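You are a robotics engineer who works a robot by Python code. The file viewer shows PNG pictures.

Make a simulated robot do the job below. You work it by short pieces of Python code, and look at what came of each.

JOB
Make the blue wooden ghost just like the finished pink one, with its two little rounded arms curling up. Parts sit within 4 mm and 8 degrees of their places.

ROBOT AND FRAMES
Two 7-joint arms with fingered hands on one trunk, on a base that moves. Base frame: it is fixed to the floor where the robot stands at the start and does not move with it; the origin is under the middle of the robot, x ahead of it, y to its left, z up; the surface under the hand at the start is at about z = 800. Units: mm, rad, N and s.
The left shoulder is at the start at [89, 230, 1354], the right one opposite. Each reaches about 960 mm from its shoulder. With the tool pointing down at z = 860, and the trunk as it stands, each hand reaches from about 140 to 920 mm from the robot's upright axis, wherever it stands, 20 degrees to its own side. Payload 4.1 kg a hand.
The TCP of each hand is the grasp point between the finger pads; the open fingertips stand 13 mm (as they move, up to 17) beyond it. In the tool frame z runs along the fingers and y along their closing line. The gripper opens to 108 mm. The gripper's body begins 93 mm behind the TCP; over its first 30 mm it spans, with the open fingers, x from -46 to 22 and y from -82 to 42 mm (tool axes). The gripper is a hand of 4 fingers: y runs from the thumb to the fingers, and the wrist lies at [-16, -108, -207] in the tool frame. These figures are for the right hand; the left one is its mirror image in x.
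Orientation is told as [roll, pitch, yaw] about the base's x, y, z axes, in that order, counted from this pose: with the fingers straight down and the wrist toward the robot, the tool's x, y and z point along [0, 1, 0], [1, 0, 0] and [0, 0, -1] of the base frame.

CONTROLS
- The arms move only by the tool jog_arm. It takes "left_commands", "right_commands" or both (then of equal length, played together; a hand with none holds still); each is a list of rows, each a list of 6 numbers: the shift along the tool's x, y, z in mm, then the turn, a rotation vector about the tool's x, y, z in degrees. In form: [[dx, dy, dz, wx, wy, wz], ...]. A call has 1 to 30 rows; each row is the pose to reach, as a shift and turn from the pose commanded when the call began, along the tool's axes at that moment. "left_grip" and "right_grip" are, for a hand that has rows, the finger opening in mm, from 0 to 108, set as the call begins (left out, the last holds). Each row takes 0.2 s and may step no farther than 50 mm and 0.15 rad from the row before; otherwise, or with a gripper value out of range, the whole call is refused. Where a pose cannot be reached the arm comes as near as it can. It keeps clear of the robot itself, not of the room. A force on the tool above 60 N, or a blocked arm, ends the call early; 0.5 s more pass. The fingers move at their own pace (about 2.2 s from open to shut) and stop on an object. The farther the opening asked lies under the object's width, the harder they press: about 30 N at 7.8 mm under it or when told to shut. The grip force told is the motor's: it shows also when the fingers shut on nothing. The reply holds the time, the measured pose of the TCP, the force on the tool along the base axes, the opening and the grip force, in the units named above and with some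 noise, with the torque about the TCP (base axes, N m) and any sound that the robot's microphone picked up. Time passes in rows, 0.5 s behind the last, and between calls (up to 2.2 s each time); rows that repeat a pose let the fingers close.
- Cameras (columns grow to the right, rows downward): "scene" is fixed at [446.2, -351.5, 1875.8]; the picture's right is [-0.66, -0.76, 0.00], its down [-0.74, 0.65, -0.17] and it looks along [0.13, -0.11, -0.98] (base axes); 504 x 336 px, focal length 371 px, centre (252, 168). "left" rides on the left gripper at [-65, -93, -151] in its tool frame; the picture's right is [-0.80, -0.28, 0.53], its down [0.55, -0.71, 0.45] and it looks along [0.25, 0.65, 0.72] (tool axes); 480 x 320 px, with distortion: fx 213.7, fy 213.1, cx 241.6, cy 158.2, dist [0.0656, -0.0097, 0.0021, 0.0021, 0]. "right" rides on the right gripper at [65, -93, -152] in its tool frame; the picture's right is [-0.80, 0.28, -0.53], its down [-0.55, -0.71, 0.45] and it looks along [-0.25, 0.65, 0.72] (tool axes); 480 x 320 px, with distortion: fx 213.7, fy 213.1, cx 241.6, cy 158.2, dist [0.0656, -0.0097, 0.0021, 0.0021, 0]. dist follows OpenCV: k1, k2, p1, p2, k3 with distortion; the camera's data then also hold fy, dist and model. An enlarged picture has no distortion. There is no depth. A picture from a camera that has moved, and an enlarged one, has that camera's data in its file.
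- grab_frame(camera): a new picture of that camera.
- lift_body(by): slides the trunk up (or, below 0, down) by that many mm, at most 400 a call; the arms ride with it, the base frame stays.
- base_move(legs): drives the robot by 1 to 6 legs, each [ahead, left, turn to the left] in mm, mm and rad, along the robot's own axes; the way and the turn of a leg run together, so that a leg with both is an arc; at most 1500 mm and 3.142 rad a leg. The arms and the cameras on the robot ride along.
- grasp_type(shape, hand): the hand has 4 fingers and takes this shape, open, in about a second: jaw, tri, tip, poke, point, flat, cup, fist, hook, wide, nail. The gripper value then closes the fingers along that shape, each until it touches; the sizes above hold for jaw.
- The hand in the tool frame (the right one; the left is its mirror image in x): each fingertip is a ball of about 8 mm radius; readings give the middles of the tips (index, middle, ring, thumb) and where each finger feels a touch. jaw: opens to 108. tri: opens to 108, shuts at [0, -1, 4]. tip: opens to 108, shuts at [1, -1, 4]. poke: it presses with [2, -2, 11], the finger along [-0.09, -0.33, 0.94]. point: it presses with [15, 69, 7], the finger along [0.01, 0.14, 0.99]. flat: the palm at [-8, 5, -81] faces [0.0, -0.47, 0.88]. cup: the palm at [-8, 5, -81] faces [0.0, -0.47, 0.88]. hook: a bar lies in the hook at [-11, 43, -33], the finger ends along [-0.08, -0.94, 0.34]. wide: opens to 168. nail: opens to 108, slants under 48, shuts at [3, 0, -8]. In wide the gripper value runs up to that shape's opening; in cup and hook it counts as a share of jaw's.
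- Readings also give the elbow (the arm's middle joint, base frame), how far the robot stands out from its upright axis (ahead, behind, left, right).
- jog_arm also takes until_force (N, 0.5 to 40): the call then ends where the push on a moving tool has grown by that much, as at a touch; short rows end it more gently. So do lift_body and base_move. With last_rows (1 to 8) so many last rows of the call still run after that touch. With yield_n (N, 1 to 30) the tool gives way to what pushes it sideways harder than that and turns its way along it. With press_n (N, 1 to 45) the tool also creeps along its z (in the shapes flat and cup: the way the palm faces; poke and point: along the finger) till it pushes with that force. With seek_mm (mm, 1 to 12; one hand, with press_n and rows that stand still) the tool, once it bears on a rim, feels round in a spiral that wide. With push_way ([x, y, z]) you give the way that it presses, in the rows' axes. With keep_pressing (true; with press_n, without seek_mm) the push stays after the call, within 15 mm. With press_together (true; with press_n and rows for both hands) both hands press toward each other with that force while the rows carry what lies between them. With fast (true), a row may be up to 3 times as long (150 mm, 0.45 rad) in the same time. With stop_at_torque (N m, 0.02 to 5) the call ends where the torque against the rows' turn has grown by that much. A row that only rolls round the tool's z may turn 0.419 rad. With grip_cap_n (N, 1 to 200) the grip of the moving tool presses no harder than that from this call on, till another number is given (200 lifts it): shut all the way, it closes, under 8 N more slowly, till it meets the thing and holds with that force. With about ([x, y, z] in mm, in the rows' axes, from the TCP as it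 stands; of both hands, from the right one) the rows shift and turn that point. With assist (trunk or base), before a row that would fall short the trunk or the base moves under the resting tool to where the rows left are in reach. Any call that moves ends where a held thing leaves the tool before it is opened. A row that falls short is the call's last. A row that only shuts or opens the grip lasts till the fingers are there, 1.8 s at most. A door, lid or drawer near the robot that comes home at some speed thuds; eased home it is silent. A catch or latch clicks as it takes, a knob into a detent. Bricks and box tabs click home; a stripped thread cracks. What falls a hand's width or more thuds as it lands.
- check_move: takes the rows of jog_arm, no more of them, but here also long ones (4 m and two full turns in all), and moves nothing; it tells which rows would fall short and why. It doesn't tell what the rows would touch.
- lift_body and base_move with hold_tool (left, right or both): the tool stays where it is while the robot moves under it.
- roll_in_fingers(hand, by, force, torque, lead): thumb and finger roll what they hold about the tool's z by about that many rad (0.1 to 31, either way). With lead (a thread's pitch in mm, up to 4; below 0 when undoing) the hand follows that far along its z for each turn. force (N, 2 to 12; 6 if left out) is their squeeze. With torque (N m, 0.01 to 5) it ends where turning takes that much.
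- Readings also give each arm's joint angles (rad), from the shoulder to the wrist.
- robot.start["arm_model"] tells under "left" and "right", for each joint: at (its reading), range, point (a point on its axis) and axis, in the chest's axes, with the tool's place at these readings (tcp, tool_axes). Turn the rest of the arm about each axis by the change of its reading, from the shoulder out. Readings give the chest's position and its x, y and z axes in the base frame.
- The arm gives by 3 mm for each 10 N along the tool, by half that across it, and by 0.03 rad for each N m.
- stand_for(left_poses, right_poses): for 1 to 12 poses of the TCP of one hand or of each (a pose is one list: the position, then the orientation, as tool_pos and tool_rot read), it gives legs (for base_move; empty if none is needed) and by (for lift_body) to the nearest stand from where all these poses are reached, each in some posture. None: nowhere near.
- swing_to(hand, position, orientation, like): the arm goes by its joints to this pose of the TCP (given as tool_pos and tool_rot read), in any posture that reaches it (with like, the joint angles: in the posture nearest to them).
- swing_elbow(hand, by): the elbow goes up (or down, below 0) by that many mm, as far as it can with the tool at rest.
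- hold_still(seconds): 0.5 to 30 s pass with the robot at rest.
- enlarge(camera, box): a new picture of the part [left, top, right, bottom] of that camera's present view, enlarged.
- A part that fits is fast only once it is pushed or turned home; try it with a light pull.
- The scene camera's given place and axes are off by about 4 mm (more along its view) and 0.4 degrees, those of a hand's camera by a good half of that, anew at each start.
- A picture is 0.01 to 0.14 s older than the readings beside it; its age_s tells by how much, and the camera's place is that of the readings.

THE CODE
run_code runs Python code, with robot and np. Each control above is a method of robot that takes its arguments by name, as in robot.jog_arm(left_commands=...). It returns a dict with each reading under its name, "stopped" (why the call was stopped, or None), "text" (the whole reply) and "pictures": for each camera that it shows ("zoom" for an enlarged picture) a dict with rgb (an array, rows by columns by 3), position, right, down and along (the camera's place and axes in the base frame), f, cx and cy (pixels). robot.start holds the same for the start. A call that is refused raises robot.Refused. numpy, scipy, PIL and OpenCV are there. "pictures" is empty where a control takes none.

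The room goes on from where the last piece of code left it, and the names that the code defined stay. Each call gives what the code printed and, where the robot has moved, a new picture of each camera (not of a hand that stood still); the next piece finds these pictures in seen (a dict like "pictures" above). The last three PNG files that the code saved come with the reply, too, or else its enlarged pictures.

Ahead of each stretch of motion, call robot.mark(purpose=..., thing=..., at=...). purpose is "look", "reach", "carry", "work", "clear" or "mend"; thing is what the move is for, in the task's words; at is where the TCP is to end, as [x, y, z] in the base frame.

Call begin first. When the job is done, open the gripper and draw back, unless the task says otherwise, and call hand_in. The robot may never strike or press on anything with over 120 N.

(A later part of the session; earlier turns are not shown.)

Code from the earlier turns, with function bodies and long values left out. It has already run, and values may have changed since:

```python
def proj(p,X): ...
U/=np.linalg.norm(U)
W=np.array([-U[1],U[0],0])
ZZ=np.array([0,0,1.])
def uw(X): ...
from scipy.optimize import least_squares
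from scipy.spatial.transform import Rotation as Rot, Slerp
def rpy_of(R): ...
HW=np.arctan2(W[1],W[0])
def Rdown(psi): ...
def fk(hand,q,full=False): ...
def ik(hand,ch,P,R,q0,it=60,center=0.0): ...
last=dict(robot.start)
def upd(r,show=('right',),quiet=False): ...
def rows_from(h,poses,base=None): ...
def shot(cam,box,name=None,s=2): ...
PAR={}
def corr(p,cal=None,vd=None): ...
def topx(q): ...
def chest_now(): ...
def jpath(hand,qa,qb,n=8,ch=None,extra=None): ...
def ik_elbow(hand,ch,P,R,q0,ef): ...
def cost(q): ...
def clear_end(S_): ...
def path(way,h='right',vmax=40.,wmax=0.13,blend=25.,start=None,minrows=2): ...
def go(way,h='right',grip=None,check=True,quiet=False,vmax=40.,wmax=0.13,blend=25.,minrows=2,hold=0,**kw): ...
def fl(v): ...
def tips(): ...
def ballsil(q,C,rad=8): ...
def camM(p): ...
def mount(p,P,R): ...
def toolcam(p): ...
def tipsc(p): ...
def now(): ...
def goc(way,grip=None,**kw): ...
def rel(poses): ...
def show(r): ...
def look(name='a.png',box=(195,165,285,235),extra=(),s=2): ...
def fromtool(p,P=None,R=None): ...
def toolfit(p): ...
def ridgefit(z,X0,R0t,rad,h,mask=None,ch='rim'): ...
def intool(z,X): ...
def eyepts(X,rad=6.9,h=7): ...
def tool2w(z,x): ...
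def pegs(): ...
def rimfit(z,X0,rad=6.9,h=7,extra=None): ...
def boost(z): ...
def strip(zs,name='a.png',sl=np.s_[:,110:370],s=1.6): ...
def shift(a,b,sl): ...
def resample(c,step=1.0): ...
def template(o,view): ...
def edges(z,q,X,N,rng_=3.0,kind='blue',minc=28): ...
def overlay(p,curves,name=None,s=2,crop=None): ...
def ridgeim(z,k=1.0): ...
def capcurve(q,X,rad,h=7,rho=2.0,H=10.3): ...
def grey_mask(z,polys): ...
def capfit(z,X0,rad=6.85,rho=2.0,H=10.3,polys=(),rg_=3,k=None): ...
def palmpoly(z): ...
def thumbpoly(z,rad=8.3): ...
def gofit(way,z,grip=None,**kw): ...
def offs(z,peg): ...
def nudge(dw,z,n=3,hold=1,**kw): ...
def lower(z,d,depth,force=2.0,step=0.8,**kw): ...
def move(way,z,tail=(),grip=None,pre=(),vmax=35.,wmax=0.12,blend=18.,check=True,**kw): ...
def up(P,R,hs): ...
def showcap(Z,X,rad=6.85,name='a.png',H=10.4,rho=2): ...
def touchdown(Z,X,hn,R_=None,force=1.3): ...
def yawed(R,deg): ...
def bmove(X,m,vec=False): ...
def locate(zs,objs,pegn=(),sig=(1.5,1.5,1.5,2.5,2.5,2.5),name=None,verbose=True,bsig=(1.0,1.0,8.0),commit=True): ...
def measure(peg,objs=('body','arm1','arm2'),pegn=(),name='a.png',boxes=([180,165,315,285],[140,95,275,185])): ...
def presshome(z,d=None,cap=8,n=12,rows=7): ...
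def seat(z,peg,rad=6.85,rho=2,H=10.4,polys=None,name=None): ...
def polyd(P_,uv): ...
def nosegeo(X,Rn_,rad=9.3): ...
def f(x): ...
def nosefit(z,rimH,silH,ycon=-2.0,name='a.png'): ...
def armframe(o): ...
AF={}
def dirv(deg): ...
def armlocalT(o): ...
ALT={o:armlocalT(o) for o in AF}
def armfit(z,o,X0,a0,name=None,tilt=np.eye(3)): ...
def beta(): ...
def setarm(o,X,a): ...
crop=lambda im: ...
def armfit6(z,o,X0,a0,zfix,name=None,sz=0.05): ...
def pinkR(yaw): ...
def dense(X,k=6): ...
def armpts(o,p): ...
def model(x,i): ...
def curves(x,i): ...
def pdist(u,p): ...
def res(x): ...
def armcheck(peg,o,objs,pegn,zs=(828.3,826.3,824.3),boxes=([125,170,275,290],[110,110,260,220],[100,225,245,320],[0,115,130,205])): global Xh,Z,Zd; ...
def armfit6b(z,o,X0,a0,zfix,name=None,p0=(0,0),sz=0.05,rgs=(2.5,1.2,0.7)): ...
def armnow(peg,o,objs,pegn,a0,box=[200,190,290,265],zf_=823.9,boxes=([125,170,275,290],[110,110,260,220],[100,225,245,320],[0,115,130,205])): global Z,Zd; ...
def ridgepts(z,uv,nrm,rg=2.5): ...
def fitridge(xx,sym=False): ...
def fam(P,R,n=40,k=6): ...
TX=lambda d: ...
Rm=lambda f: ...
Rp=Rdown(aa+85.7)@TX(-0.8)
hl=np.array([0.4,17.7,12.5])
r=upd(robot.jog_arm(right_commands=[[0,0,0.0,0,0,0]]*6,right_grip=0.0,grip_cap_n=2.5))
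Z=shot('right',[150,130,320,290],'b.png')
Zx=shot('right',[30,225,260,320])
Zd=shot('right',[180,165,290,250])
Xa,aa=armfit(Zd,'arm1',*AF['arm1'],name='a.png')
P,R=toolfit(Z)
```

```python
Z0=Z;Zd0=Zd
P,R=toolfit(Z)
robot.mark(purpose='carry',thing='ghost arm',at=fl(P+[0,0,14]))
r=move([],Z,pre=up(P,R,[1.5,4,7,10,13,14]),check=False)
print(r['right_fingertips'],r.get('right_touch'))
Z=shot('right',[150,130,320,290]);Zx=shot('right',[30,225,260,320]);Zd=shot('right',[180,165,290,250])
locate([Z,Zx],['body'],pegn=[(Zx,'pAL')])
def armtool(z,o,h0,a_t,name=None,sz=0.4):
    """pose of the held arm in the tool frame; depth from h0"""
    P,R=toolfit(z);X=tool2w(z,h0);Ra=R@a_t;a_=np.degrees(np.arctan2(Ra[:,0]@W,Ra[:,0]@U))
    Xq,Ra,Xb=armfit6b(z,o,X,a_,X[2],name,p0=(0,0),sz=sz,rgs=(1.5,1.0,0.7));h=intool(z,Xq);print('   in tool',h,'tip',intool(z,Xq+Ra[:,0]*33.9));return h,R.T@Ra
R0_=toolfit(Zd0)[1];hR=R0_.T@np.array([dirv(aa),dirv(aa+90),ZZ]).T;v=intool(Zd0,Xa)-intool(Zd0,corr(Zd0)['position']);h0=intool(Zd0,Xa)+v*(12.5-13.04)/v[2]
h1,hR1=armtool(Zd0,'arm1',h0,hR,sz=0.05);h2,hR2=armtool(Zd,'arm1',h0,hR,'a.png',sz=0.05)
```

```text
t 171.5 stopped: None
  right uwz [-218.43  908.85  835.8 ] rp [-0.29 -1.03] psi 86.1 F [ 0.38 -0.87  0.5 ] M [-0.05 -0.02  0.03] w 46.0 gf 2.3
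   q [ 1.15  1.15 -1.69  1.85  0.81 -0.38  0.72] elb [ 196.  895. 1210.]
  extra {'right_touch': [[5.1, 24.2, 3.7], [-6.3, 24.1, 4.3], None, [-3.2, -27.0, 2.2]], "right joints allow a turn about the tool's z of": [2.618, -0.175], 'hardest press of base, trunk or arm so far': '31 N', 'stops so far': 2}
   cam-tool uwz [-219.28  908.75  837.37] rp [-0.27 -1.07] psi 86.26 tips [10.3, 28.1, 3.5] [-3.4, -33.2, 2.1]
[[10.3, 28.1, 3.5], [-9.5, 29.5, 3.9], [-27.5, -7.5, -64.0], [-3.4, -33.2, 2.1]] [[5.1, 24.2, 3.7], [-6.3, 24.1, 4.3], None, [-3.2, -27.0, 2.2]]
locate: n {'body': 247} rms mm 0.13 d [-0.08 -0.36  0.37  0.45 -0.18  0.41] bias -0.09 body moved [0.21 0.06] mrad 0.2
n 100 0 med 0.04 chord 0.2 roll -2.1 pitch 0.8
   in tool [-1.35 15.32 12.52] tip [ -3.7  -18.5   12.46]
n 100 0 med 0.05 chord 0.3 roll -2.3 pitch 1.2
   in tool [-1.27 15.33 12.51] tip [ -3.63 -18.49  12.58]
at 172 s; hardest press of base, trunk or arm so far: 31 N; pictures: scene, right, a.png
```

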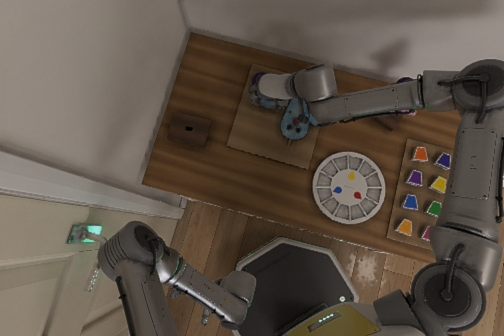

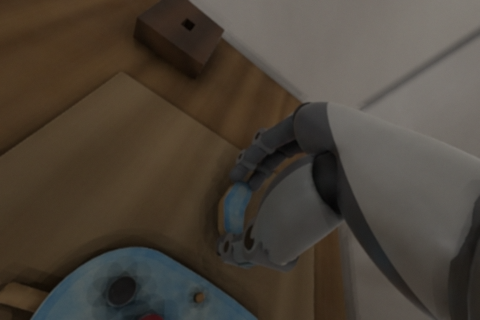

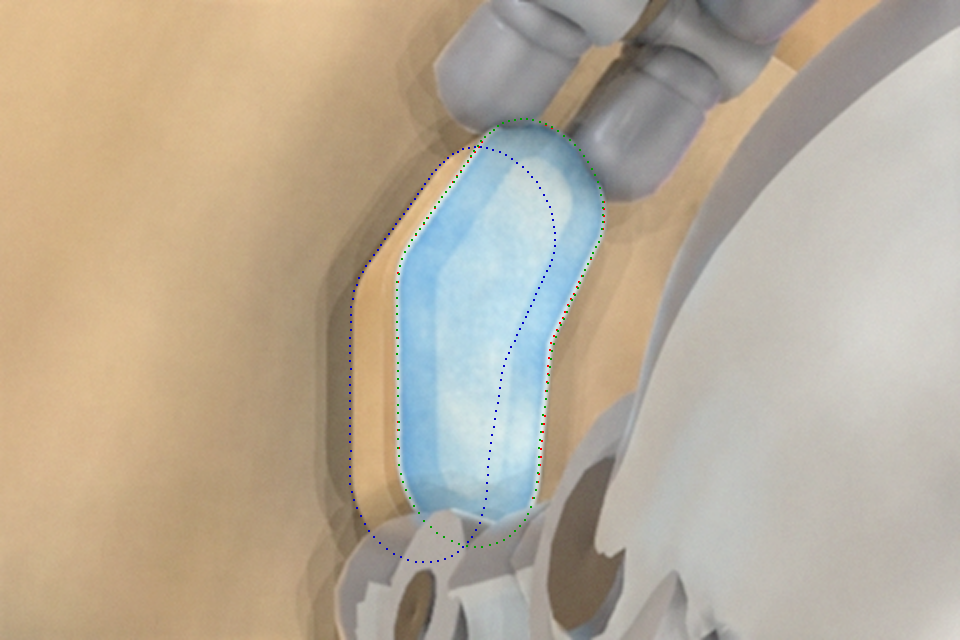

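```python
held=h0;heldR=hR
at=180+beta()+24.6
Rt=np.array([dirv(at),dirv(at+90),ZZ]).T@heldR.T
G=np.r_[PAR['pAL'],PAR['zbody'][0]]-Rt@held;print(held,uw(G),np.degrees(rpy_of(Rt)-[0,0,HW]))
P,R=toolfit(Z);ch=chest_now();qn=np.array(last['right_joint angles'])
PA=P+[0,0,45]+15*U-10*W;RA=yawed(R,12);PBs=G+[0,0,50];RB=yawed(Rt,-8)
qa,e,_=ik('right',ch,PA,RA,qn,50);qb,e2,_=ik('right',ch,PBs,RB,np.array([1.5,0.75,-1.9,1.26,-1.45,1.6,-0.3]),50);print(qa,qb,e,e2)
jpath('right',qa,qb,8)
dev=[]
for s in np.linspace(0,1,21):
    p=ch[1]@fk('right',qa+(qb-qa)*s)[0]+ch[0];t=np.clip((p-PA)@(PBs-PA)/((PBs-PA)@(PBs-PA)),0,1);dev.append((np.linalg.norm(p-PA-t*(PBs-PA)),p[2]))
print(np.max(dev,0),np.min(dev,0))
```

```text
[-1.8 15.1 12.5] [-164.87  901.01  835.8 ] [ -0.27  -0.93 -71.67]
[ 1.49  1.19 -2.03  1.92  1.27 -0.19  0.29] [ 1.53  0.76 -1.91  1.22 -1.42  1.67 -0.27] 0.00017998246441056464 2.4505722927718512e-05
0.00 tcp [-205.  898.  882.] elb [ 175.  891. 1295.] wr [ -96.  930. 1087.] cam [-101.  847. 1032.] z [-0.02  0.   -1.  ]
0.12 tcp [-281.  901.  927.] elb [ 154.  892. 1291.] wr [-131.  930. 1105.] cam [-127.  863. 1032.] z [-0.31  0.18 -0.93]
0.25 tcp [-331.  869.  966.] elb [ 133.  891. 1287.] wr [-162.  923. 1119.] cam [-153.  877. 1032.] z [-0.57  0.2  -0.8 ]
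0.38 tcp [-348.  819.  983.] elb [ 112.  889. 1283.] wr [-189.  911. 1128.] cam [-178.  887. 1032.] z [-0.73  0.08 -0.68]
0.50 tcp [-334.  775.  973.] elb [  92.  886. 1279.] wr [-211.  896. 1131.] cam [-201.  896. 1032.] z [-0.77 -0.1  -0.63]
0.62 tcp [-298.  757.  941.] elb [  71.  882. 1275.] wr [-230.  882. 1127.] cam [-222.  905. 1031.] z [-0.67 -0.26 -0.69]
0.75 tcp [-250.  775.  905.] elb [  51.  877. 1271.] wr [-245.  871. 1118.] cam [-240.  916. 1030.] z [-0.48 -0.32 -0.82]
0.88 tcp [-203.  827.  881.] elb [  32.  870. 1267.] wr [-259.  865. 1105.] cam [-256.  931. 1031.] z [-0.24 -0.22 -0.95]
1.00 tcp [-165.  901.  886.] elb [  12.  863. 1263.] wr [-272.  866. 1091.] cam [-271.  948. 1036.] z [ 0.02 -0.   -1.  ]
[200.91 983.18] [  0.05 879.48]
at 172 s; hardest press of base, trunk or arm so far: 31 N; pictures: none, as the robot has not moved
```

```python
def leanpath(lean,ldir,n,zc=893):
    out=[]
    k=np.arange(n)+0.5;v=np.minimum(1,np.minimum(k,n-k)/3.0);S_=np.cumsum(v)/v.sum()
    rel=Rot.from_matrix(Rt@R.T).as_rotvec();tot=np.degrees(rel[2])%360
    Rres=yawed(R,tot).T@Rt
    for s in S_:
        b=np.sin(np.pi*s);d=dirv(ldir+40*(s-0.5));ax=np.cross(-ZZ,d)
        Rr=Rot.from_rotvec(ax*np.radians(lean)*b).as_matrix()@yawed(R,tot*s)@Rot.from_rotvec(Rot.from_matrix(Rres).as_rotvec()*s).as_matrix()
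        sm=s*s*(3-2*s);E=G+[0,0,16]
        p=P+(E-P)*sm+d*70*b**1.5;p[2]+=(zc-845)*min(1,b*1.0)**0.6
        out.append((p,Rr))
    return out
def steps(ps):
    Q=[toolfit(Z)]+ps
    return max(np.linalg.norm(a[0]-b[0]) for a,b in zip(Q,Q[1:])),max(Rot.from_matrix(a[1].T@b[1]).magnitude() for a,b in zip(Q,Q[1:]))
for lean,ld in ((20,210),(30,210),(40,210),(30,190)):
    ps=leanpath(lean,ld,28);c=robot.check_move(right_commands=rows_from('right',ps,toolfit(Z)));print(lean,ld,steps(ps),c['text'][:300])
```

```text
20 210 (np.float64(10.33007807747852), 0.14720314144653343) every row is in reach
right fingertips at the last pose, as now bent (base frame): [[637.0, -677.0, 846.0], [621.0, -667.0, 846.0], [630.0, -626.0, 914.0], [664.0, -620.0, 846.0]]
30 210 (np.float64(10.33007807747852), 0.15455315405103526) every row is in reach
right fingertips at the last pose, as now bent (base frame): [[637.0, -677.0, 846.0], [621.0, -667.0, 846.0], [630.0, -626.0, 914.0], [664.0, -620.0, 846.0]]
40 210 (np.float64(10.33007807747852), 0.16429672541992127) every row is in reach
right fingertips at the last pose, as now bent (base frame): [[637.0, -677.0, 846.0], [621.0, -667.0, 846.0], [630.0, -626.0, 914.0], [664.0, -620.0, 846.0]]
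30 190 (np.float64(10.650658911911094), 0.15455154965849294) every row is in reach
right fingertips at the last pose, as now bent (base frame): [[637.0, -677.0, 846.0], [621.0, -667.0, 846.0], [630.0, -626.0, 914.0], [664.0, -620.0, 846.0]]
at 172 s; hardest press of base, trunk or arm so far: 31 N; pictures: scene
```

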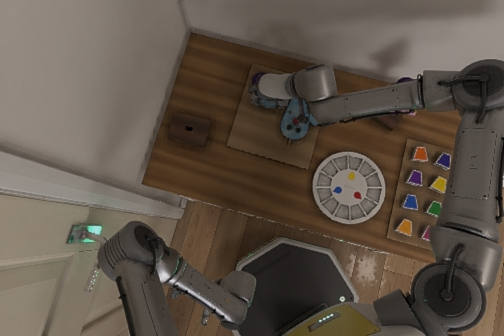

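```python
def leanpath(lean,ldir,n,zc=895):
    out=[]
    k=np.arange(n)+0.5;v=np.minimum(1,np.minimum(k,n-k)/3.0);S_=np.cumsum(v)/v.sum()
    rel=Rot.from_matrix(Rt@R.T).as_rotvec();tot=np.degrees(rel[2])%360
    Rres=yawed(R,tot).T@Rt
    for s in S_:
        b=max(np.sin(np.pi*s),0);d=dirv(ldir+30*(s-0.5));ax=np.cross(-ZZ,d)
        Rr=Rot.from_rotvec(ax*np.radians(lean)*b).as_matrix()@yawed(R,tot*s)@Rot.from_rotvec(Rot.from_matrix(Rres).as_rotvec()*s).as_matrix()
        sm=s*s*(3-2*s);E=G+[0,0,14]
        p=P+(E-P)*sm+dirv(228)*85*b**1.5;p[2]+=(zc-845)*b**0.7
        out.append((p,Rr))
    return out
ps=leanpath(30,192,30);c=robot.check_move(right_commands=rows_from('right',ps,toolfit(Z)));print(steps(ps),c['text'][:300])
q_=qn.copy()
for i,(p,Rr) in enumerate(ps):
    q_,e=ik_elbow('right',ch,p,Rr,q_,lambda el,q:np.r_[(el[2]-1215)*0.01])
    if i%2==0 or i>26:
        tips=np.array([[10,28,12],[-9,29,12],[-3,-35,12.5],[-27,-7,-55]])@Rr.T+p
        el=uw(fk('right',q_,True)[2][3]@ch[1].T+ch[0])
        print(i,'tcp',uw(p).round(),'low %.0f'%tips[:,2].min(),'wr',uw(p+Rr@[-16,-108,-207]).round(),'cam',uw(p+Rr@[65,-93,-152]).round(),'elb',el.round(),q_.round(2),'%.1f'%e)
```

```text
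(np.float64(10.958627126513178), 0.14326575005311407) every row is in reach
right fingertips at the last pose, as now bent (base frame): [[637.0, -677.0, 844.0], [621.0, -667.0, 844.0], [630.0, -626.0, 912.0], [664.0, -620.0, 844.0]]
0 tcp [-220.  908.  840.] low 827 wr [-105.  919. 1044.] cam [-126.  839.  989.] elb [ 191.  893. 1215.] [ 1.18  1.16 -1.74  1.84  0.84 -0.34  0.69] 0.0
2 tcp [-223.  904.  852.] low 836 wr [ -96.  933. 1046.] cam [-107.  851.  992.] elb [ 200.  893. 1215.] [ 1.16  1.18 -1.65  1.85  1.17 -0.27  0.22] 0.0
4 tcp [-231.  892.  864.] low 845 wr [ -94.  950. 1044.] cam [-89. 869. 987.] elb [ 199.  893. 1215.] [ 1.15  1.18 -1.51  1.8   1.94 -0.33 -0.72] 0.0
6 tcp [-240.  879.  873.] low 853 wr [-102.  962. 1043.] cam [-84. 887. 980.] elb [ 186.  894. 1215.] [ 1.16  1.15 -1.45  1.68  2.41 -0.49 -1.38] 0.0
8 tcp [-248.  865.  881.] low 861 wr [-117.  969. 1044.] cam [-88. 905. 975.] elb [ 169.  894. 1215.] [ 1.19  1.11 -1.45  1.6   2.58 -0.67 -1.75] 0.0
10 tcp [-252.  853.  887.] low 869 wr [-136.  974. 1051.] cam [-99. 924. 974.] elb [ 152.  894. 1215.] [ 1.21  1.07 -1.45  1.54  2.61 -0.82 -1.98] 0.0
12 tcp [-253.  845.  891.] low 876 wr [-157.  974. 1061.] cam [-114.  941.  978.] elb [ 136.  893. 1215.] [ 1.23  1.03 -1.43  1.51  2.55 -0.96 -2.14] 0.0
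14 tcp [-249.  842.  894.] low 880 wr [-177.  972. 1074.] cam [-132.  958.  987.] elb [ 123.  892. 1215.] [ 1.25  1.   -1.41  1.5   2.45 -1.1  -2.27] 0.0
16 tcp [-241.  843.  894.] low 877 wr [-196.  966. 1088.] cam [-152.  973. 1000.] elb [ 112.  890. 1215.] [ 1.26  0.97 -1.39  1.5   2.33 -1.23 -2.37] 0.0
18 tcp [-229.  850.  892.] low 873 wr [-214.  957. 1100.] cam [-172.  984. 1014.] elb [ 101.  889. 1215.] [ 1.27  0.95 -1.38  1.52  2.19 -1.37 -2.47] 0.0
20 tcp [-213.  860.  889.] low 869 wr [-229.  944. 1107.] cam [-193.  989. 1026.] elb [  91.  887. 1215.] [ 1.28  0.92 -1.39  1.54  2.05 -1.49 -2.58] 0.0
22 tcp [-197.  873.  883.] low 864 wr [-243.  926. 1107.] cam [-215.  987. 1033.] elb [  81.  884. 1215.] [ 1.3   0.9  -1.42  1.57  1.91 -1.6  -2.7 ] 0.0
24 tcp [-182.  886.  875.] low 858 wr [-253.  903. 1097.] cam [-238.  976. 1032.] elb [  69.  882. 1215.] [ 1.32  0.87 -1.49  1.61  1.77 -1.69 -2.84] 0.0
26 tcp [-169.  897.  864.] low 850 wr [-261.  876. 1079.] cam [-260.  956. 1020.] elb [  64.  878. 1194.] [ 1.27  0.83 -1.48  1.66  1.57 -1.82 -2.95] 2.1
27 tcp [-166.  900.  858.] low 845 wr [-264.  863. 1068.] cam [-269.  944. 1011.] elb [  48.  876. 1220.] [ 1.37  0.82 -1.67  1.71  1.57 -1.74 -2.95] 8.9
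28 tcp [-165.  901.  853.] low 840 wr [-265.  855. 1059.] cam [-274.  936. 1004.] elb [  34.  872. 1236.] [ 1.43  0.8  -1.79  1.74  1.57 -1.67 -2.95] 13.6
29 tcp [-165.  901.  850.] low 837 wr [-266.  852. 1055.] cam [-276.  933. 1000.] elb [  28.  870. 1241.] [ 1.45  0.79 -1.83  1.75  1.57 -1.65 -2.95] 15.2
at 172 s; hardest press of base, trunk or arm so far: 31 N; pictures: scene
```

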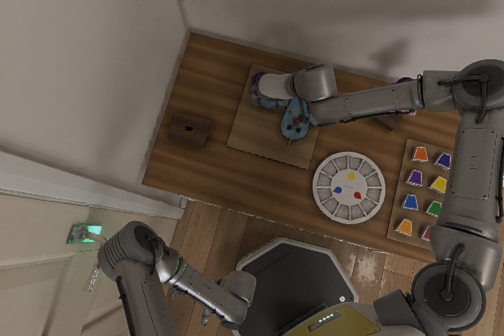

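```python
def lean(Rr,deg,d): return Rot.from_rotvec(np.cross(-ZZ,dirv(d))*np.radians(deg)).as_matrix()@Rr
def devi(qa,qb):
    A=ch[1]@fk('right',qa)[0]+ch[0];B=ch[1]@fk('right',qb)[0]+ch[0];o=[]
    for s in np.linspace(0,1,21):
        p=ch[1]@fk('right',qa+(qb-qa)*s)[0]+ch[0];t=np.clip((p-A)@(B-A)/((B-A)@(B-A)),0,1);o.append((np.linalg.norm(p-A-t*(B-A)),p[2]))
    return np.max(o,0)[0].round(),np.min(o,0)[1].round()
PA=P+[0,0,48]-12*U-8*W;RA=lean(yawed(R,6),9,150)
PBs=G+[0,0,52]-10*U-22*W;RB=lean(yawed(Rt,-10),10,235)
qa,e=ik_elbow('right',ch,PA,RA,qn,lambda el,q:np.r_[(el[2]-1230)*0.02])
for ez in (1230,1260,1290):
    qb,e2=ik_elbow('right',ch,PBs,RB,np.array([1.5,0.75,-1.9,1.26,-1.45,1.6,-0.3]),lambda el,q:np.r_[(el[2]-ez)*0.02]);print(qa.round(2),qb.round(2),e,e2,devi(qa,qb))
qb,e2=ik_elbow('right',ch,PBs,RB,np.array([1.5,0.75,-1.9,1.26,-1.45,1.6,-0.3]),lambda el,q:np.r_[(el[2]-1260)*0.02]);jpath('right',qa,qb,8)
```

```text
[ 1.2   1.22 -1.74  1.9   0.53 -0.25  0.87] [ 1.39  0.82 -1.64  1.24 -1.46  1.73 -0.3 ] 1.7884361615135242e-13 3.410605131648481e-13 (np.float64(156.0), np.float64(881.0))
[ 1.2   1.22 -1.74  1.9   0.53 -0.25  0.87] [ 1.5   0.81 -1.85  1.24 -1.32  1.62 -0.32] 1.7884361615135242e-13 6.366462912410498e-12 (np.float64(145.0), np.float64(879.0))
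[ 1.2   1.22 -1.74  1.9   0.53 -0.25  0.87] [ 1.61  0.78 -2.06  1.25 -1.17  1.5  -0.36] 1.7884361615135242e-13 3.410605131648481e-13 (np.float64(135.0), np.float64(874.0))
0.00 tcp [-232.  901.  885.] elb [ 210.  892. 1230.] wr [ -94.  905. 1074.] cam [-114.  828. 1015.] z [-0.15  0.08 -0.98]
0.12 tcp [-281.  881.  917.] elb [ 187.  894. 1230.] wr [-119.  904. 1085.] cam [-123.  836. 1012.] z [-0.36  0.19 -0.91]
0.25 tcp [-310.  848.  937.] elb [ 165.  895. 1232.] wr [-144.  900. 1093.] cam [-134.  851. 1007.] z [-0.54  0.21 -0.81]
0.38 tcp [-319.  813.  941.] elb [ 142.  894. 1234.] wr [-166.  894. 1100.] cam [-150.  871. 1005.] z [-0.67  0.13 -0.73]
0.50 tcp [-309.  786.  931.] elb [ 120.  892. 1238.] wr [-188.  888. 1104.] cam [-170.  892. 1006.] z [-0.72  0.   -0.69]
0.62 tcp [-283.  778.  910.] elb [  97.  889. 1242.] wr [-208.  882. 1105.] cam [-194.  911. 1011.] z [-0.68 -0.14 -0.72]
0.75 tcp [-249.  792.  889.] elb [  75.  884. 1247.] wr [-226.  878. 1106.] cam [-220.  927. 1019.] z [-0.54 -0.23 -0.81]
0.88 tcp [-211.  828.  879.] elb [  53.  878. 1253.] wr [-244.  876. 1105.] cam [-243.  940. 1028.] z [-0.33 -0.23 -0.91]
1.00 tcp [-175.  879.  888.] elb [  32.  871. 1260.] wr [-262.  878. 1105.] cam [-264.  952. 1039.] z [-0.08 -0.14 -0.99]
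at 172 s; hardest press of base, trunk or arm so far: 31 N; pictures: none, as the robot has not moved
```

```python
robot.mark(purpose='carry',thing='ghost arm',at=fl(G))
r=move([(P+[0,0,22],R),(PA,RA)],Z,vmax=22.,wmax=0.1,blend=12.)
assert r['stopped'] is None
r=upd(robot.swing_to(hand='right',position=fl(PBs),orientation=fl(rpy_of(RB)),like=fl(qb)));print(r['right_fingertips'],r.get('right_touch'))
Z=shot('right',[0,0,480,320],'a.png')
```

```text
t 173.0 stopped: None
  right uwz [-232.46  900.3   883.1 ] rp [-5.16 -8.82] psi 92.3 F [ 0.59  0.32 -1.3 ] M [-0.01  0.01  0.04] w 46.0 gf 2.7
   q [ 1.09  1.22 -1.58  1.93  0.65 -0.34  0.72] elb [ 222.  890. 1209.]
  extra {'right_touch': [[5.4, 24.3, 4.2], [-6.8, 23.5, 4.4], None, [-2.7, -27.1, 3.1]], "right joints allow a turn about the tool's z of": [2.618, -0.175], 'hardest press of base, trunk or arm so far': '31 N', 'stops so far': 2}
   cam-tool uwz [-232.94  899.65  882.86] rp [-5.12 -8.91] psi 92.39 tips [10.3, 28.1, 3.5] [-3.4, -33.2, 2.1]
t 177.7 stopped: None
  right uwz [-175.91  877.85  887.3 ] rp [-7.68  5.9 ] psi -82.0 F [-0.08  0.42 -0.2 ] M [-0.   -0.04 -0.01] w 45.2 gf 2.4
   q [ 1.48  0.81 -1.81  1.25 -1.35  1.63 -0.3 ] elb [  35.  873. 1260.]
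  extra {'right_touch': [[6.0, 23.8, 3.6], [-7.4, 25.7, 3.6], None, [-2.5, -25.6, 3.7]], 'hardest press of base, trunk or arm so far': '31 N', 'stops so far': 2}
[[10.3, 28.1, 3.5], [-9.5, 29.5, 3.9], [-27.5, -7.5, -64.0], [-3.4, -33.2, 2.1]] [[6.0, 23.8, 3.6], [-7.4, 25.7, 3.6], None, [-2.5, -25.6, 3.7]]
at 178 s; hardest press of base, trunk or arm so far: 31 N; pictures: scene, right, a.png
```

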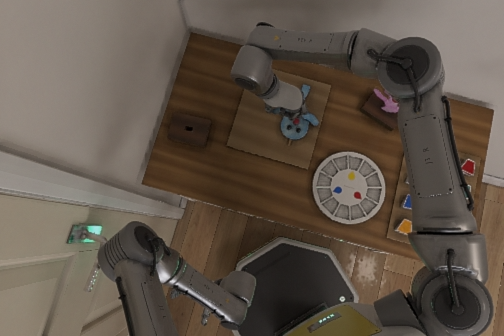

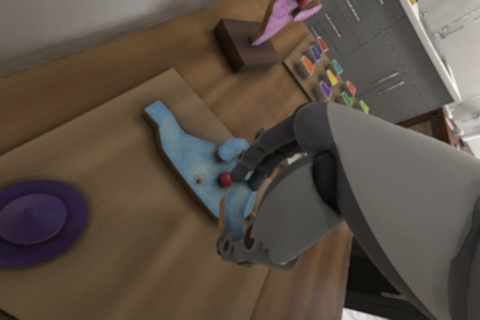

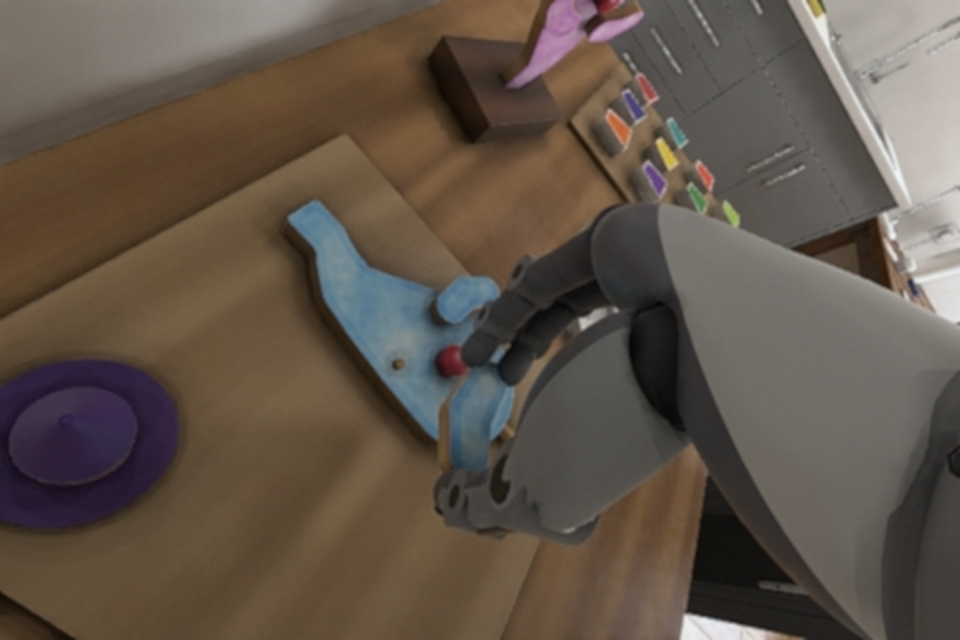

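```python
Z=shot('right',[130,90,290,230]);Zx=shot('right',[165,150,255,230])
locate([Z,Zx],['body'],pegn=[(Zx,'pAL')],name='a.png',sig=(2.5,2.5,2.5,5,5,5))
Zd=shot('right',[180,165,290,250])
h3,hR3=armtool(Zd,'arm1',held,heldR,'b.png',sz=0.05)
zs_=shot('scene',[272,80,332,145])
locate([zs_],['body'],commit=False)
print(armfit(zs_,'arm2',np.r_[PAR['pAR'],823.56],-22,'c.png')[1]-beta())
```

```text
locate: n {'body': 497} rms mm 0.19 d [ 0.64 -4.92 -0.5  -1.41  0.54 -1.96] bias -0.05 body moved [-0.19 -0.16] mrad 1.3
n 64 35 med 0.03 chord -167.3 roll 6.4 pitch -4.3
   in tool [-2.16 17.11 12.34] tip [ -4.65 -16.67  13.69]
locate: n {'body': 270} rms mm 0.11 d [ 0.53 -0.13  1.24  0.65 -0.16  0.27] bias -0.18 body moved [-0.19 -0.19] mrad -1.1
armfit n 76 median mm 0.01 shift [ 0.03 -0.52] turn 0.7
-18.742154297477597
at 178 s; hardest press of base, trunk or arm so far: 31 N; pictures: a.png, b.png, c.png
```

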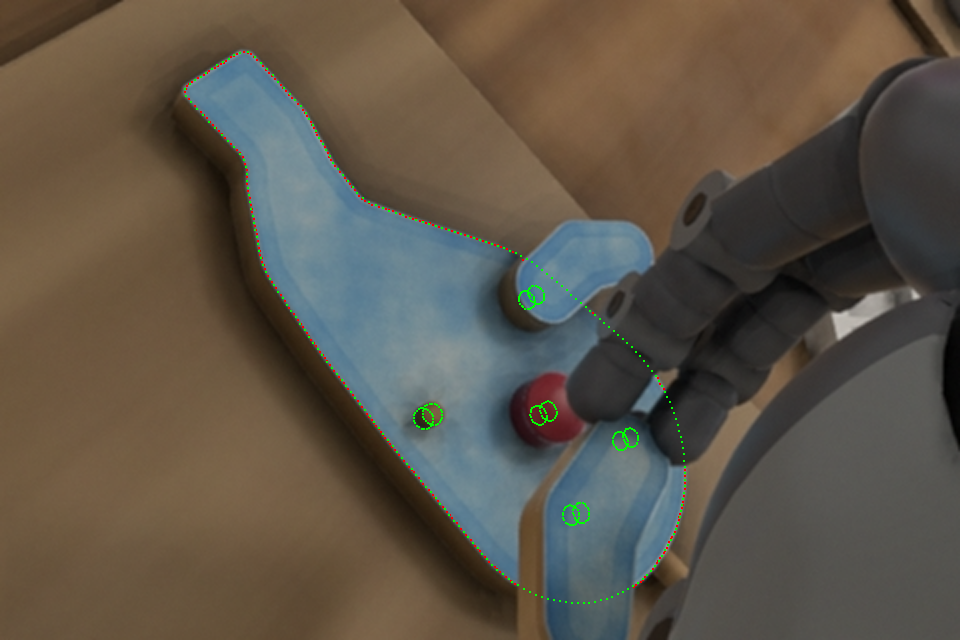

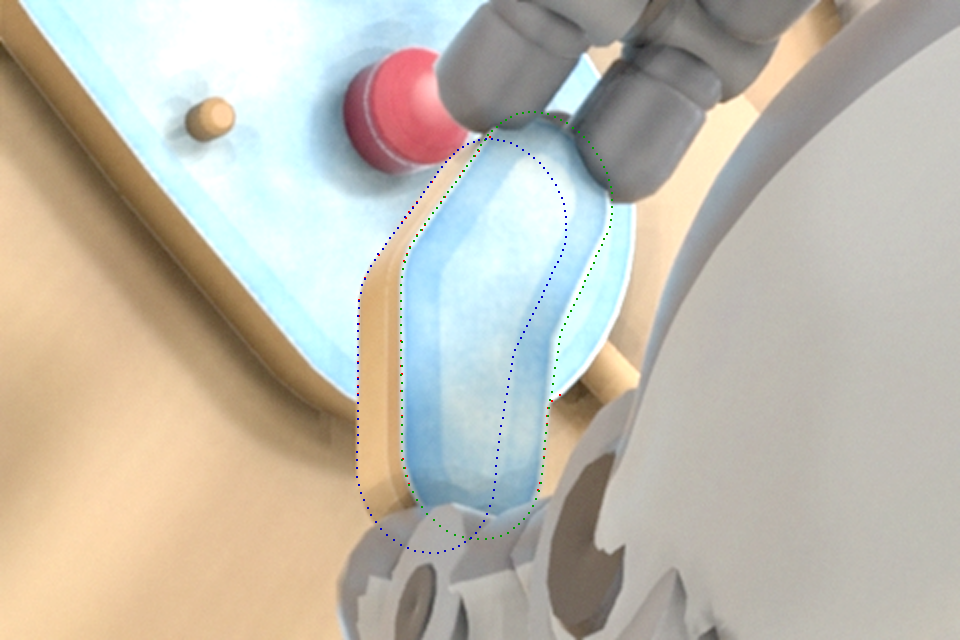

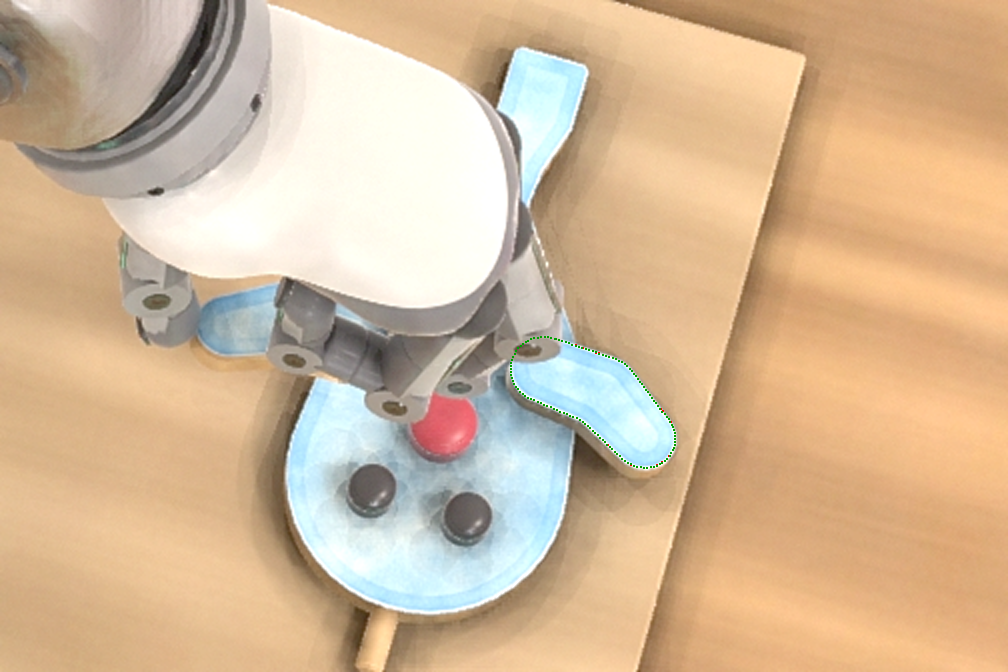

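```python
held=np.array([-2.0,16.0,12.8])
at=180+beta()+24.4
Rt=np.array([dirv(at),dirv(at+90),ZZ]).T@heldR.T
G=np.r_[PAR['pAL'],PAR['zbody'][0]]-Rt@held
r=move([(G+[0,0,30],Rt),(G+[0,0,15],Rt)],Z,tail=up(G,Rt,[12,10.5,10]),vmax=16.,wmax=0.08,blend=10.)
print(r['right_fingertips'],r.get('right_touch'))
Z=shot('right',[120,90,290,250]);Zx=shot('right',[130,100,230,200])
locate([Z,Zx],['body'],name='a.png',sig=(2.5,2.5,2.5,5,5,5));d=offs(Z,'pAL')
Zd=shot('right',[180,165,290,250])
h3,hR3=armtool(Zd,'arm1',held,heldR,'b.png',sz=0.05)
```

```text
t 180.8 stopped: None
  right uwz [-167.59  899.45  845.2 ] rp [-0.11 -1.15] psi -72.0 F [-0.42 -0.08  0.2 ] M [ 0.04  0.02 -0.01] w 45.2 gf 2.0
   q [ 1.47  0.71 -1.9   1.22 -1.53  1.61 -0.32] elb [   3.  857. 1242.]
  extra {'right_touch': [[5.5, 24.5, 4.3], [-6.7, 25.7, 4.2], None, [-4.0, -25.5, 4.3]], "right joints allow a turn about the tool's z of": [3.491, -3.84], 'hardest press of base, trunk or arm so far': '31 N', 'stops so far': 2}
   cam-tool uwz [-168.43  899.71  845.65] rp [-0.2  -1.16] psi -71.89 tips [10.3, 28.1, 3.5] [-3.4, -33.2, 2.1]
[[10.3, 28.1, 3.5], [-9.5, 29.5, 3.9], [-27.5, -7.5, -64.0], [-3.4, -33.2, 2.1]] [[5.5, 24.5, 4.3], [-6.7, 25.7, 4.2], None, [-4.0, -25.5, 4.3]]
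locate: n {'body': 400} rms mm 0.12 d [ 0.67 -2.97  0.97  0.16 -3.28 -0.04] bias -0.07 body moved [-0.31 -0.15] mrad -1.2
held - peg top (u,w,z) [0.07 1.25 5.6 ]
n 51 20 med 0.03 chord -158.4 roll -2.4 pitch 0.4
   in tool [-1.83 15.71 12.8 ] tip [ -3.84 -18.13  12.41]
at 181 s; hardest press of base, trunk or arm so far: 31 N; pictures: scene, right, a.png, b.png
```

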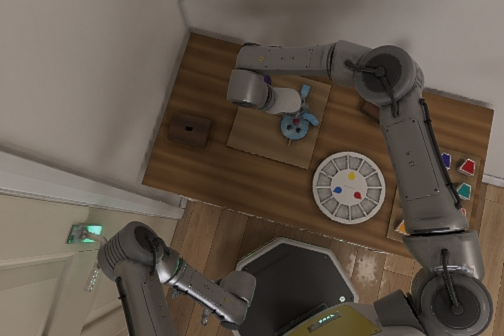

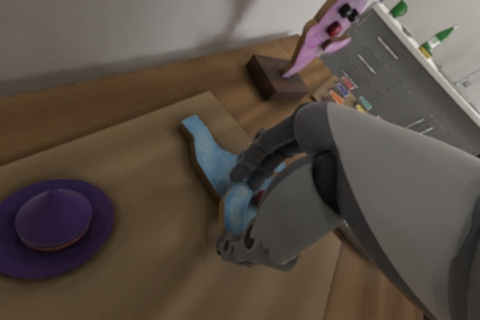

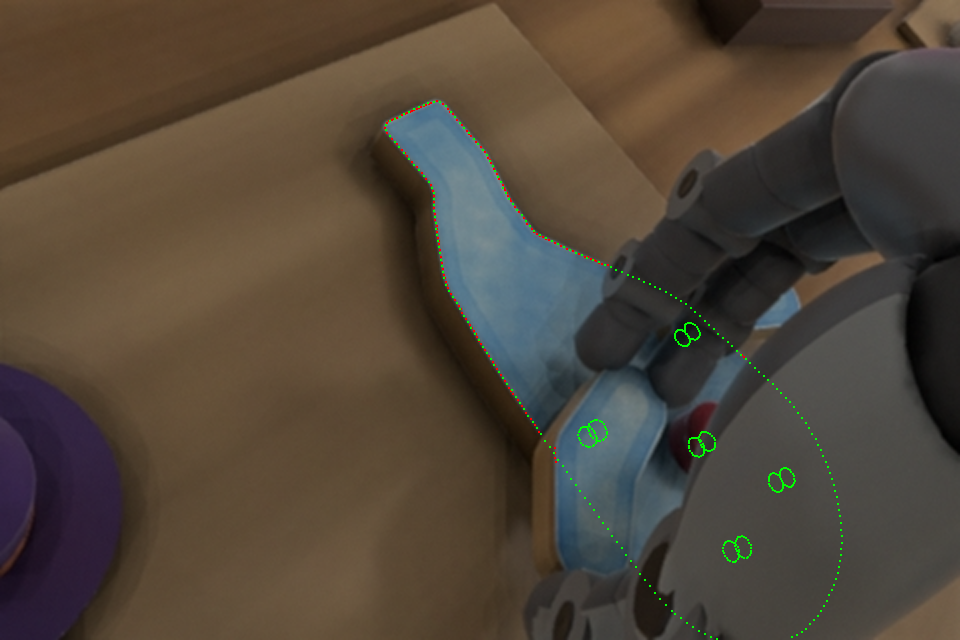

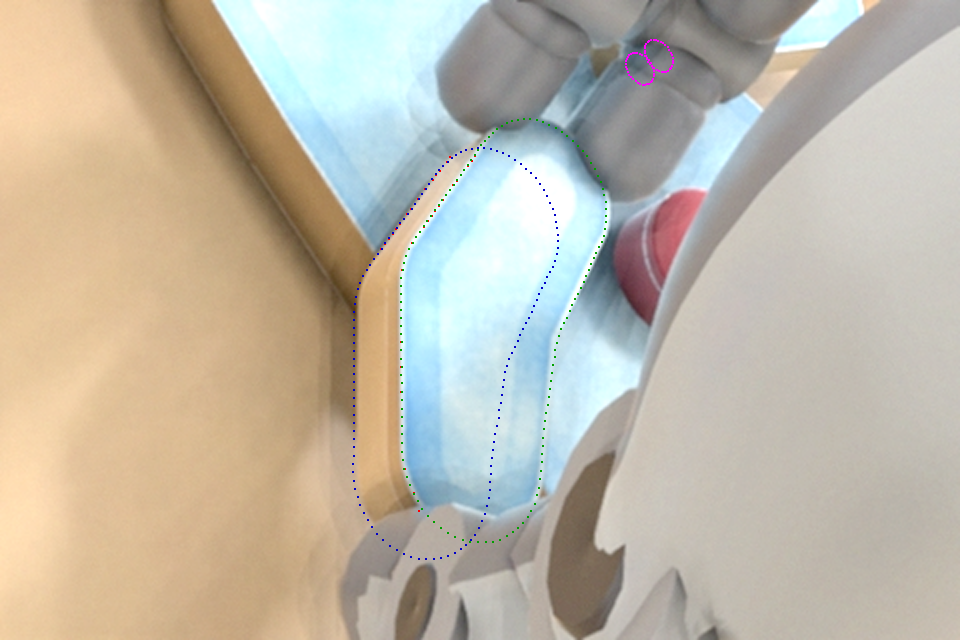

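```python
def rimfit(z,o,h0,Rh,name=None,free=(0,1,5),bias=True):
    q=corr(z);P,R=toolfit(z);x=np.zeros(7);T,N0=ALT[o]
    def geo(x):
        Ra=Rh@Rot.from_rotvec(np.radians(x[3:6])).as_matrix();return ((T+N0*x[6])@Ra.T+h0+x[:3])@R.T+P
    sg=np.array([5 if i in free else 0.02 for i in range(6)]+[0.5])
    for rg in (6,3,2):
        u=proj(q,geo(x));t=np.roll(u,-1,0)-np.roll(u,1,0);t/=np.linalg.norm(t,axis=1)[:,None];nr=np.c_[t[:,1],-t[:,0]]
        zz=dict(rgb=np.repeat(np.asarray(z['rgb']).min(2)[...,None],3,2));p,ok=ridgepts(zz,u,nr,rg)
        f=lambda x:np.r_[((p-proj(q,geo(x)))*nr).sum(1)[ok]/0.5,x/sg]
        s=least_squares(f,x,loss='cauchy');x=s.x
    print('rim n',ok.sum(),'med px %.2f'%(np.median(abs(s.fun[:-7]))*.5),'held',h0+x[:3],'rot',x[3:6].round(2),'bias %.2f'%x[6])
    if name: overlay(boost(z),[(p[ok],(255,0,0)),(proj(q,geo(x))[::2],(0,140,0))],name,2)
    return h0+x[:3],Rh@Rot.from_rotvec(np.radians(x[3:6])).as_matrix()
rimfit(Zd0,'arm1',h0,hR,'a.png');h4,R4=rimfit(Zd,'arm1',h0,hR,'b.png')
rimfit(Zd0,'arm1',h0,hR,free=(0,1,2,3,4,5));rimfit(Zd,'arm1',h0,hR,free=(0,1,2,3,4,5));
zs_=shot('scene',[272,80,332,145],'c.png')
```

```text
rim n 108 med px 0.21 held [-1.69 15.24 12.5 ] rot [-0.   0.  -0.1] bias -0.21
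rim n 96 med px 0.31 held [-2.08 15.95 12.5 ] rot [ 0.    0.   -0.53] bias -0.24
rim n 107 med px 0.20 held [-0.53 13.65 10.09] rot [-0.63  0.06  0.06] bias -0.35
rim n 94 med px 0.19 held [-0.97 14.86 10.32] rot [-0.93  0.99  0.02] bias -0.33
at 181 s; hardest press of base, trunk or arm so far: 31 N; pictures: a.png, b.png, c.png
```

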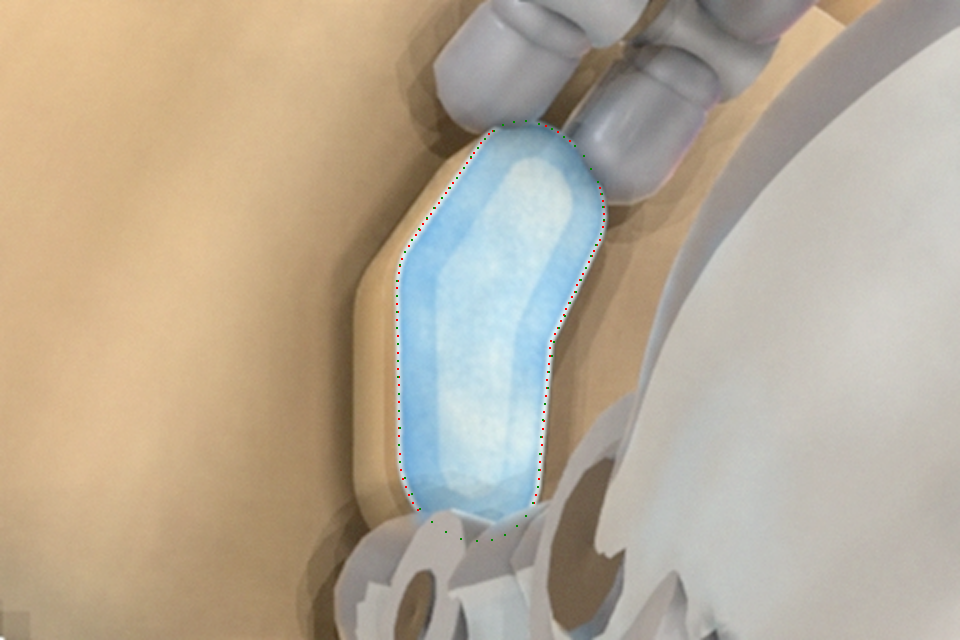

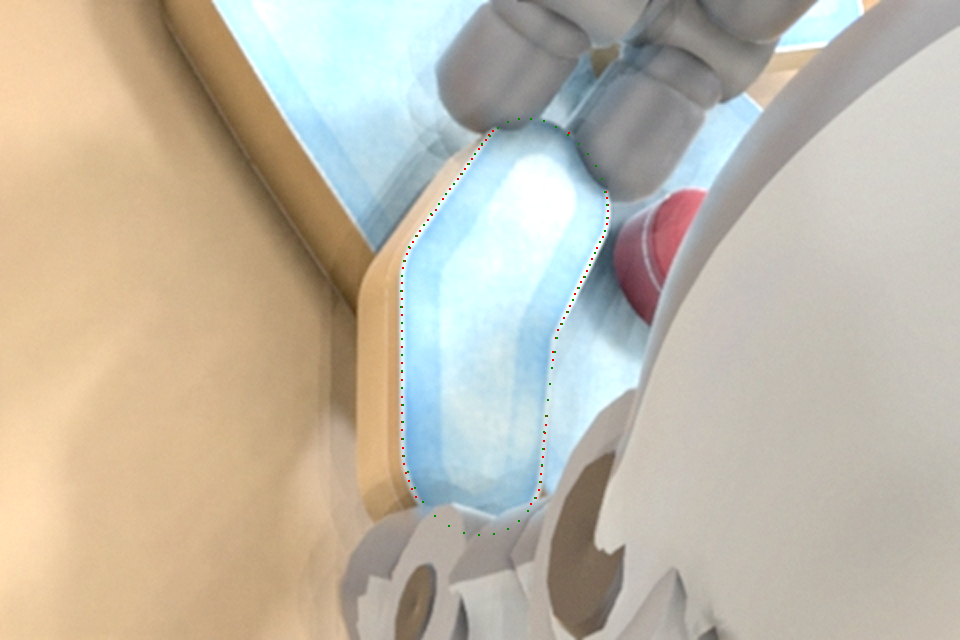

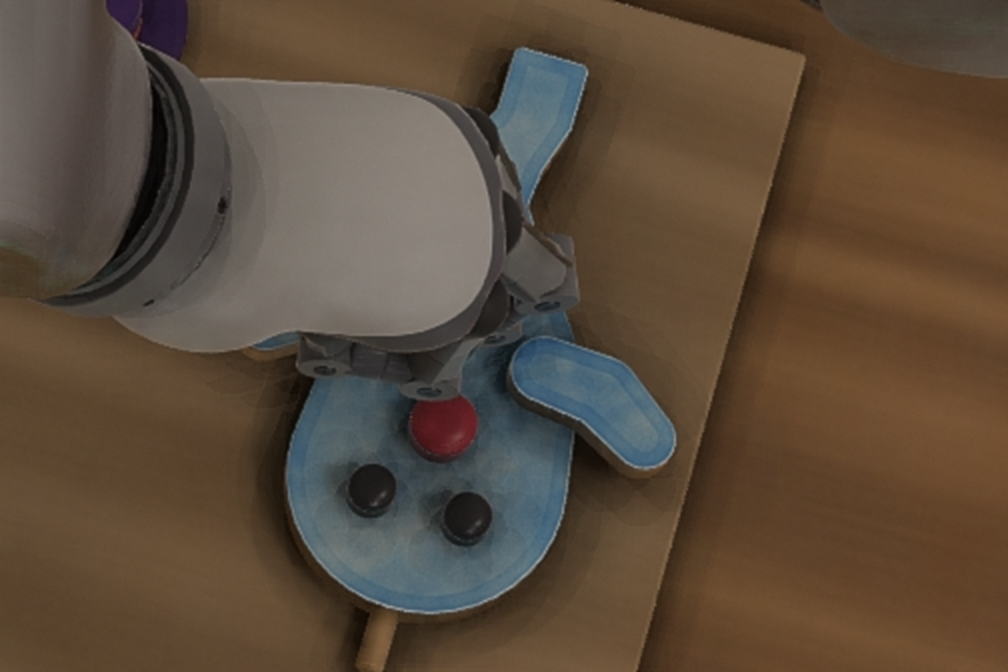

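```python
held=h4+np.array([-0.1,0.15,0.2]);heldR=R4;d=offs(Z,'pAL')
P,R=toolfit(Z);Ra=R@heldR;print('chord',np.degrees(np.arctan2(Ra[:,0]@W,Ra[:,0]@U))%360,'target',180+beta()+24.4)
at=180+beta()+24.4;Rt=np.array([dirv(at),dirv(at+90),ZZ]).T@heldR.T
G=np.r_[PAR['pAL'],PAR['zbody'][0]]-Rt@held;print(uw(P),uw(G))
r=move([],Z,pre=up(G,Rt,[9,7.6,6.6,5.8,5.1,4.4,3.7,3.0,2.2,1.4,0.6,-0.2,-1.0]),check=False,until_force=1.6)
print(r['right_fingertips'],r.get('right_touch'))
def chk1():
    global Z,Zx,Zd,d
    Z=shot('right',[120,90,290,250]);Zx=shot('right',[130,100,230,200])
    locate([Z,Zx],['body'],sig=(2.5,2.5,2.5,5,5,5));Zd=shot('right',[180,165,290,250])
    h,Rr=rimfit(Zd,'arm1',held,heldR,'b.png');d=offs(Z,'pAL');Ra=toolfit(Z)[1]@Rr
    print('chord',np.degrees(np.arctan2(Ra[:,0]@W,Ra[:,0]@U))%360,'target',180+beta()+24.4)
chk1()
```

```text
held - peg top (u,w,z) [0.22 1.11 5.7 ]
chord 201.31338149547057 target 201.77186776063374
[-166.24  901.85  846.39] [-166.42  900.66  835.98]
t 183.7 stopped: None
  right uwz [-167.65  899.36  833.5 ] rp [-0.23 -1.03] psi -71.6 F [ 0.22 -0.03  0.7 ] M [-0.01 -0.01  0.02] w 45.2 gf 2.9
   q [ 1.45  0.7  -1.9   1.21 -1.54  1.59 -0.32] elb [   4.  858. 1235.]
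  extra {'right_touch': [[5.9, 24.0, 4.1], [-7.2, 25.4, 3.7], None, [-3.3, -26.2, 4.4]], "right joints allow a turn about the tool's z of": [3.491, -3.84], 'hardest press of base, trunk or arm so far': '31 N', 'stops so far': 2}
   cam-tool uwz [-168.82  899.06  833.31] rp [-0.22 -1.12] psi -71.39 tips [10.3, 28.1, 3.5] [-3.4, -33.2, 2.1]
[[10.3, 28.1, 3.5], [-9.5, 29.5, 3.9], [-27.5, -7.5, -64.0], [-3.4, -33.2, 2.1]] [[5.9, 24.0, 4.1], [-7.2, 25.4, 3.7], None, [-3.3, -26.2, 4.4]]
locate: n {'body': 395} rms mm 0.11 d [ 1.99 -3.31  0.6  -0.11 -3.08  0.89] bias -0.11 body moved [-0.35 -0.05] mrad 0.3
rim n 104 med px 0.31 held [-2.25 16.07 12.7 ] rot [ 0.    0.   -0.12] bias -0.19
held - peg top (u,w,z) [ 0.69  0.   -5.54]
chord 201.63994948283897 target 201.78740845157995
at 184 s; hardest press of base, trunk or arm so far: 31 N; pictures: scene, right, b.png
```

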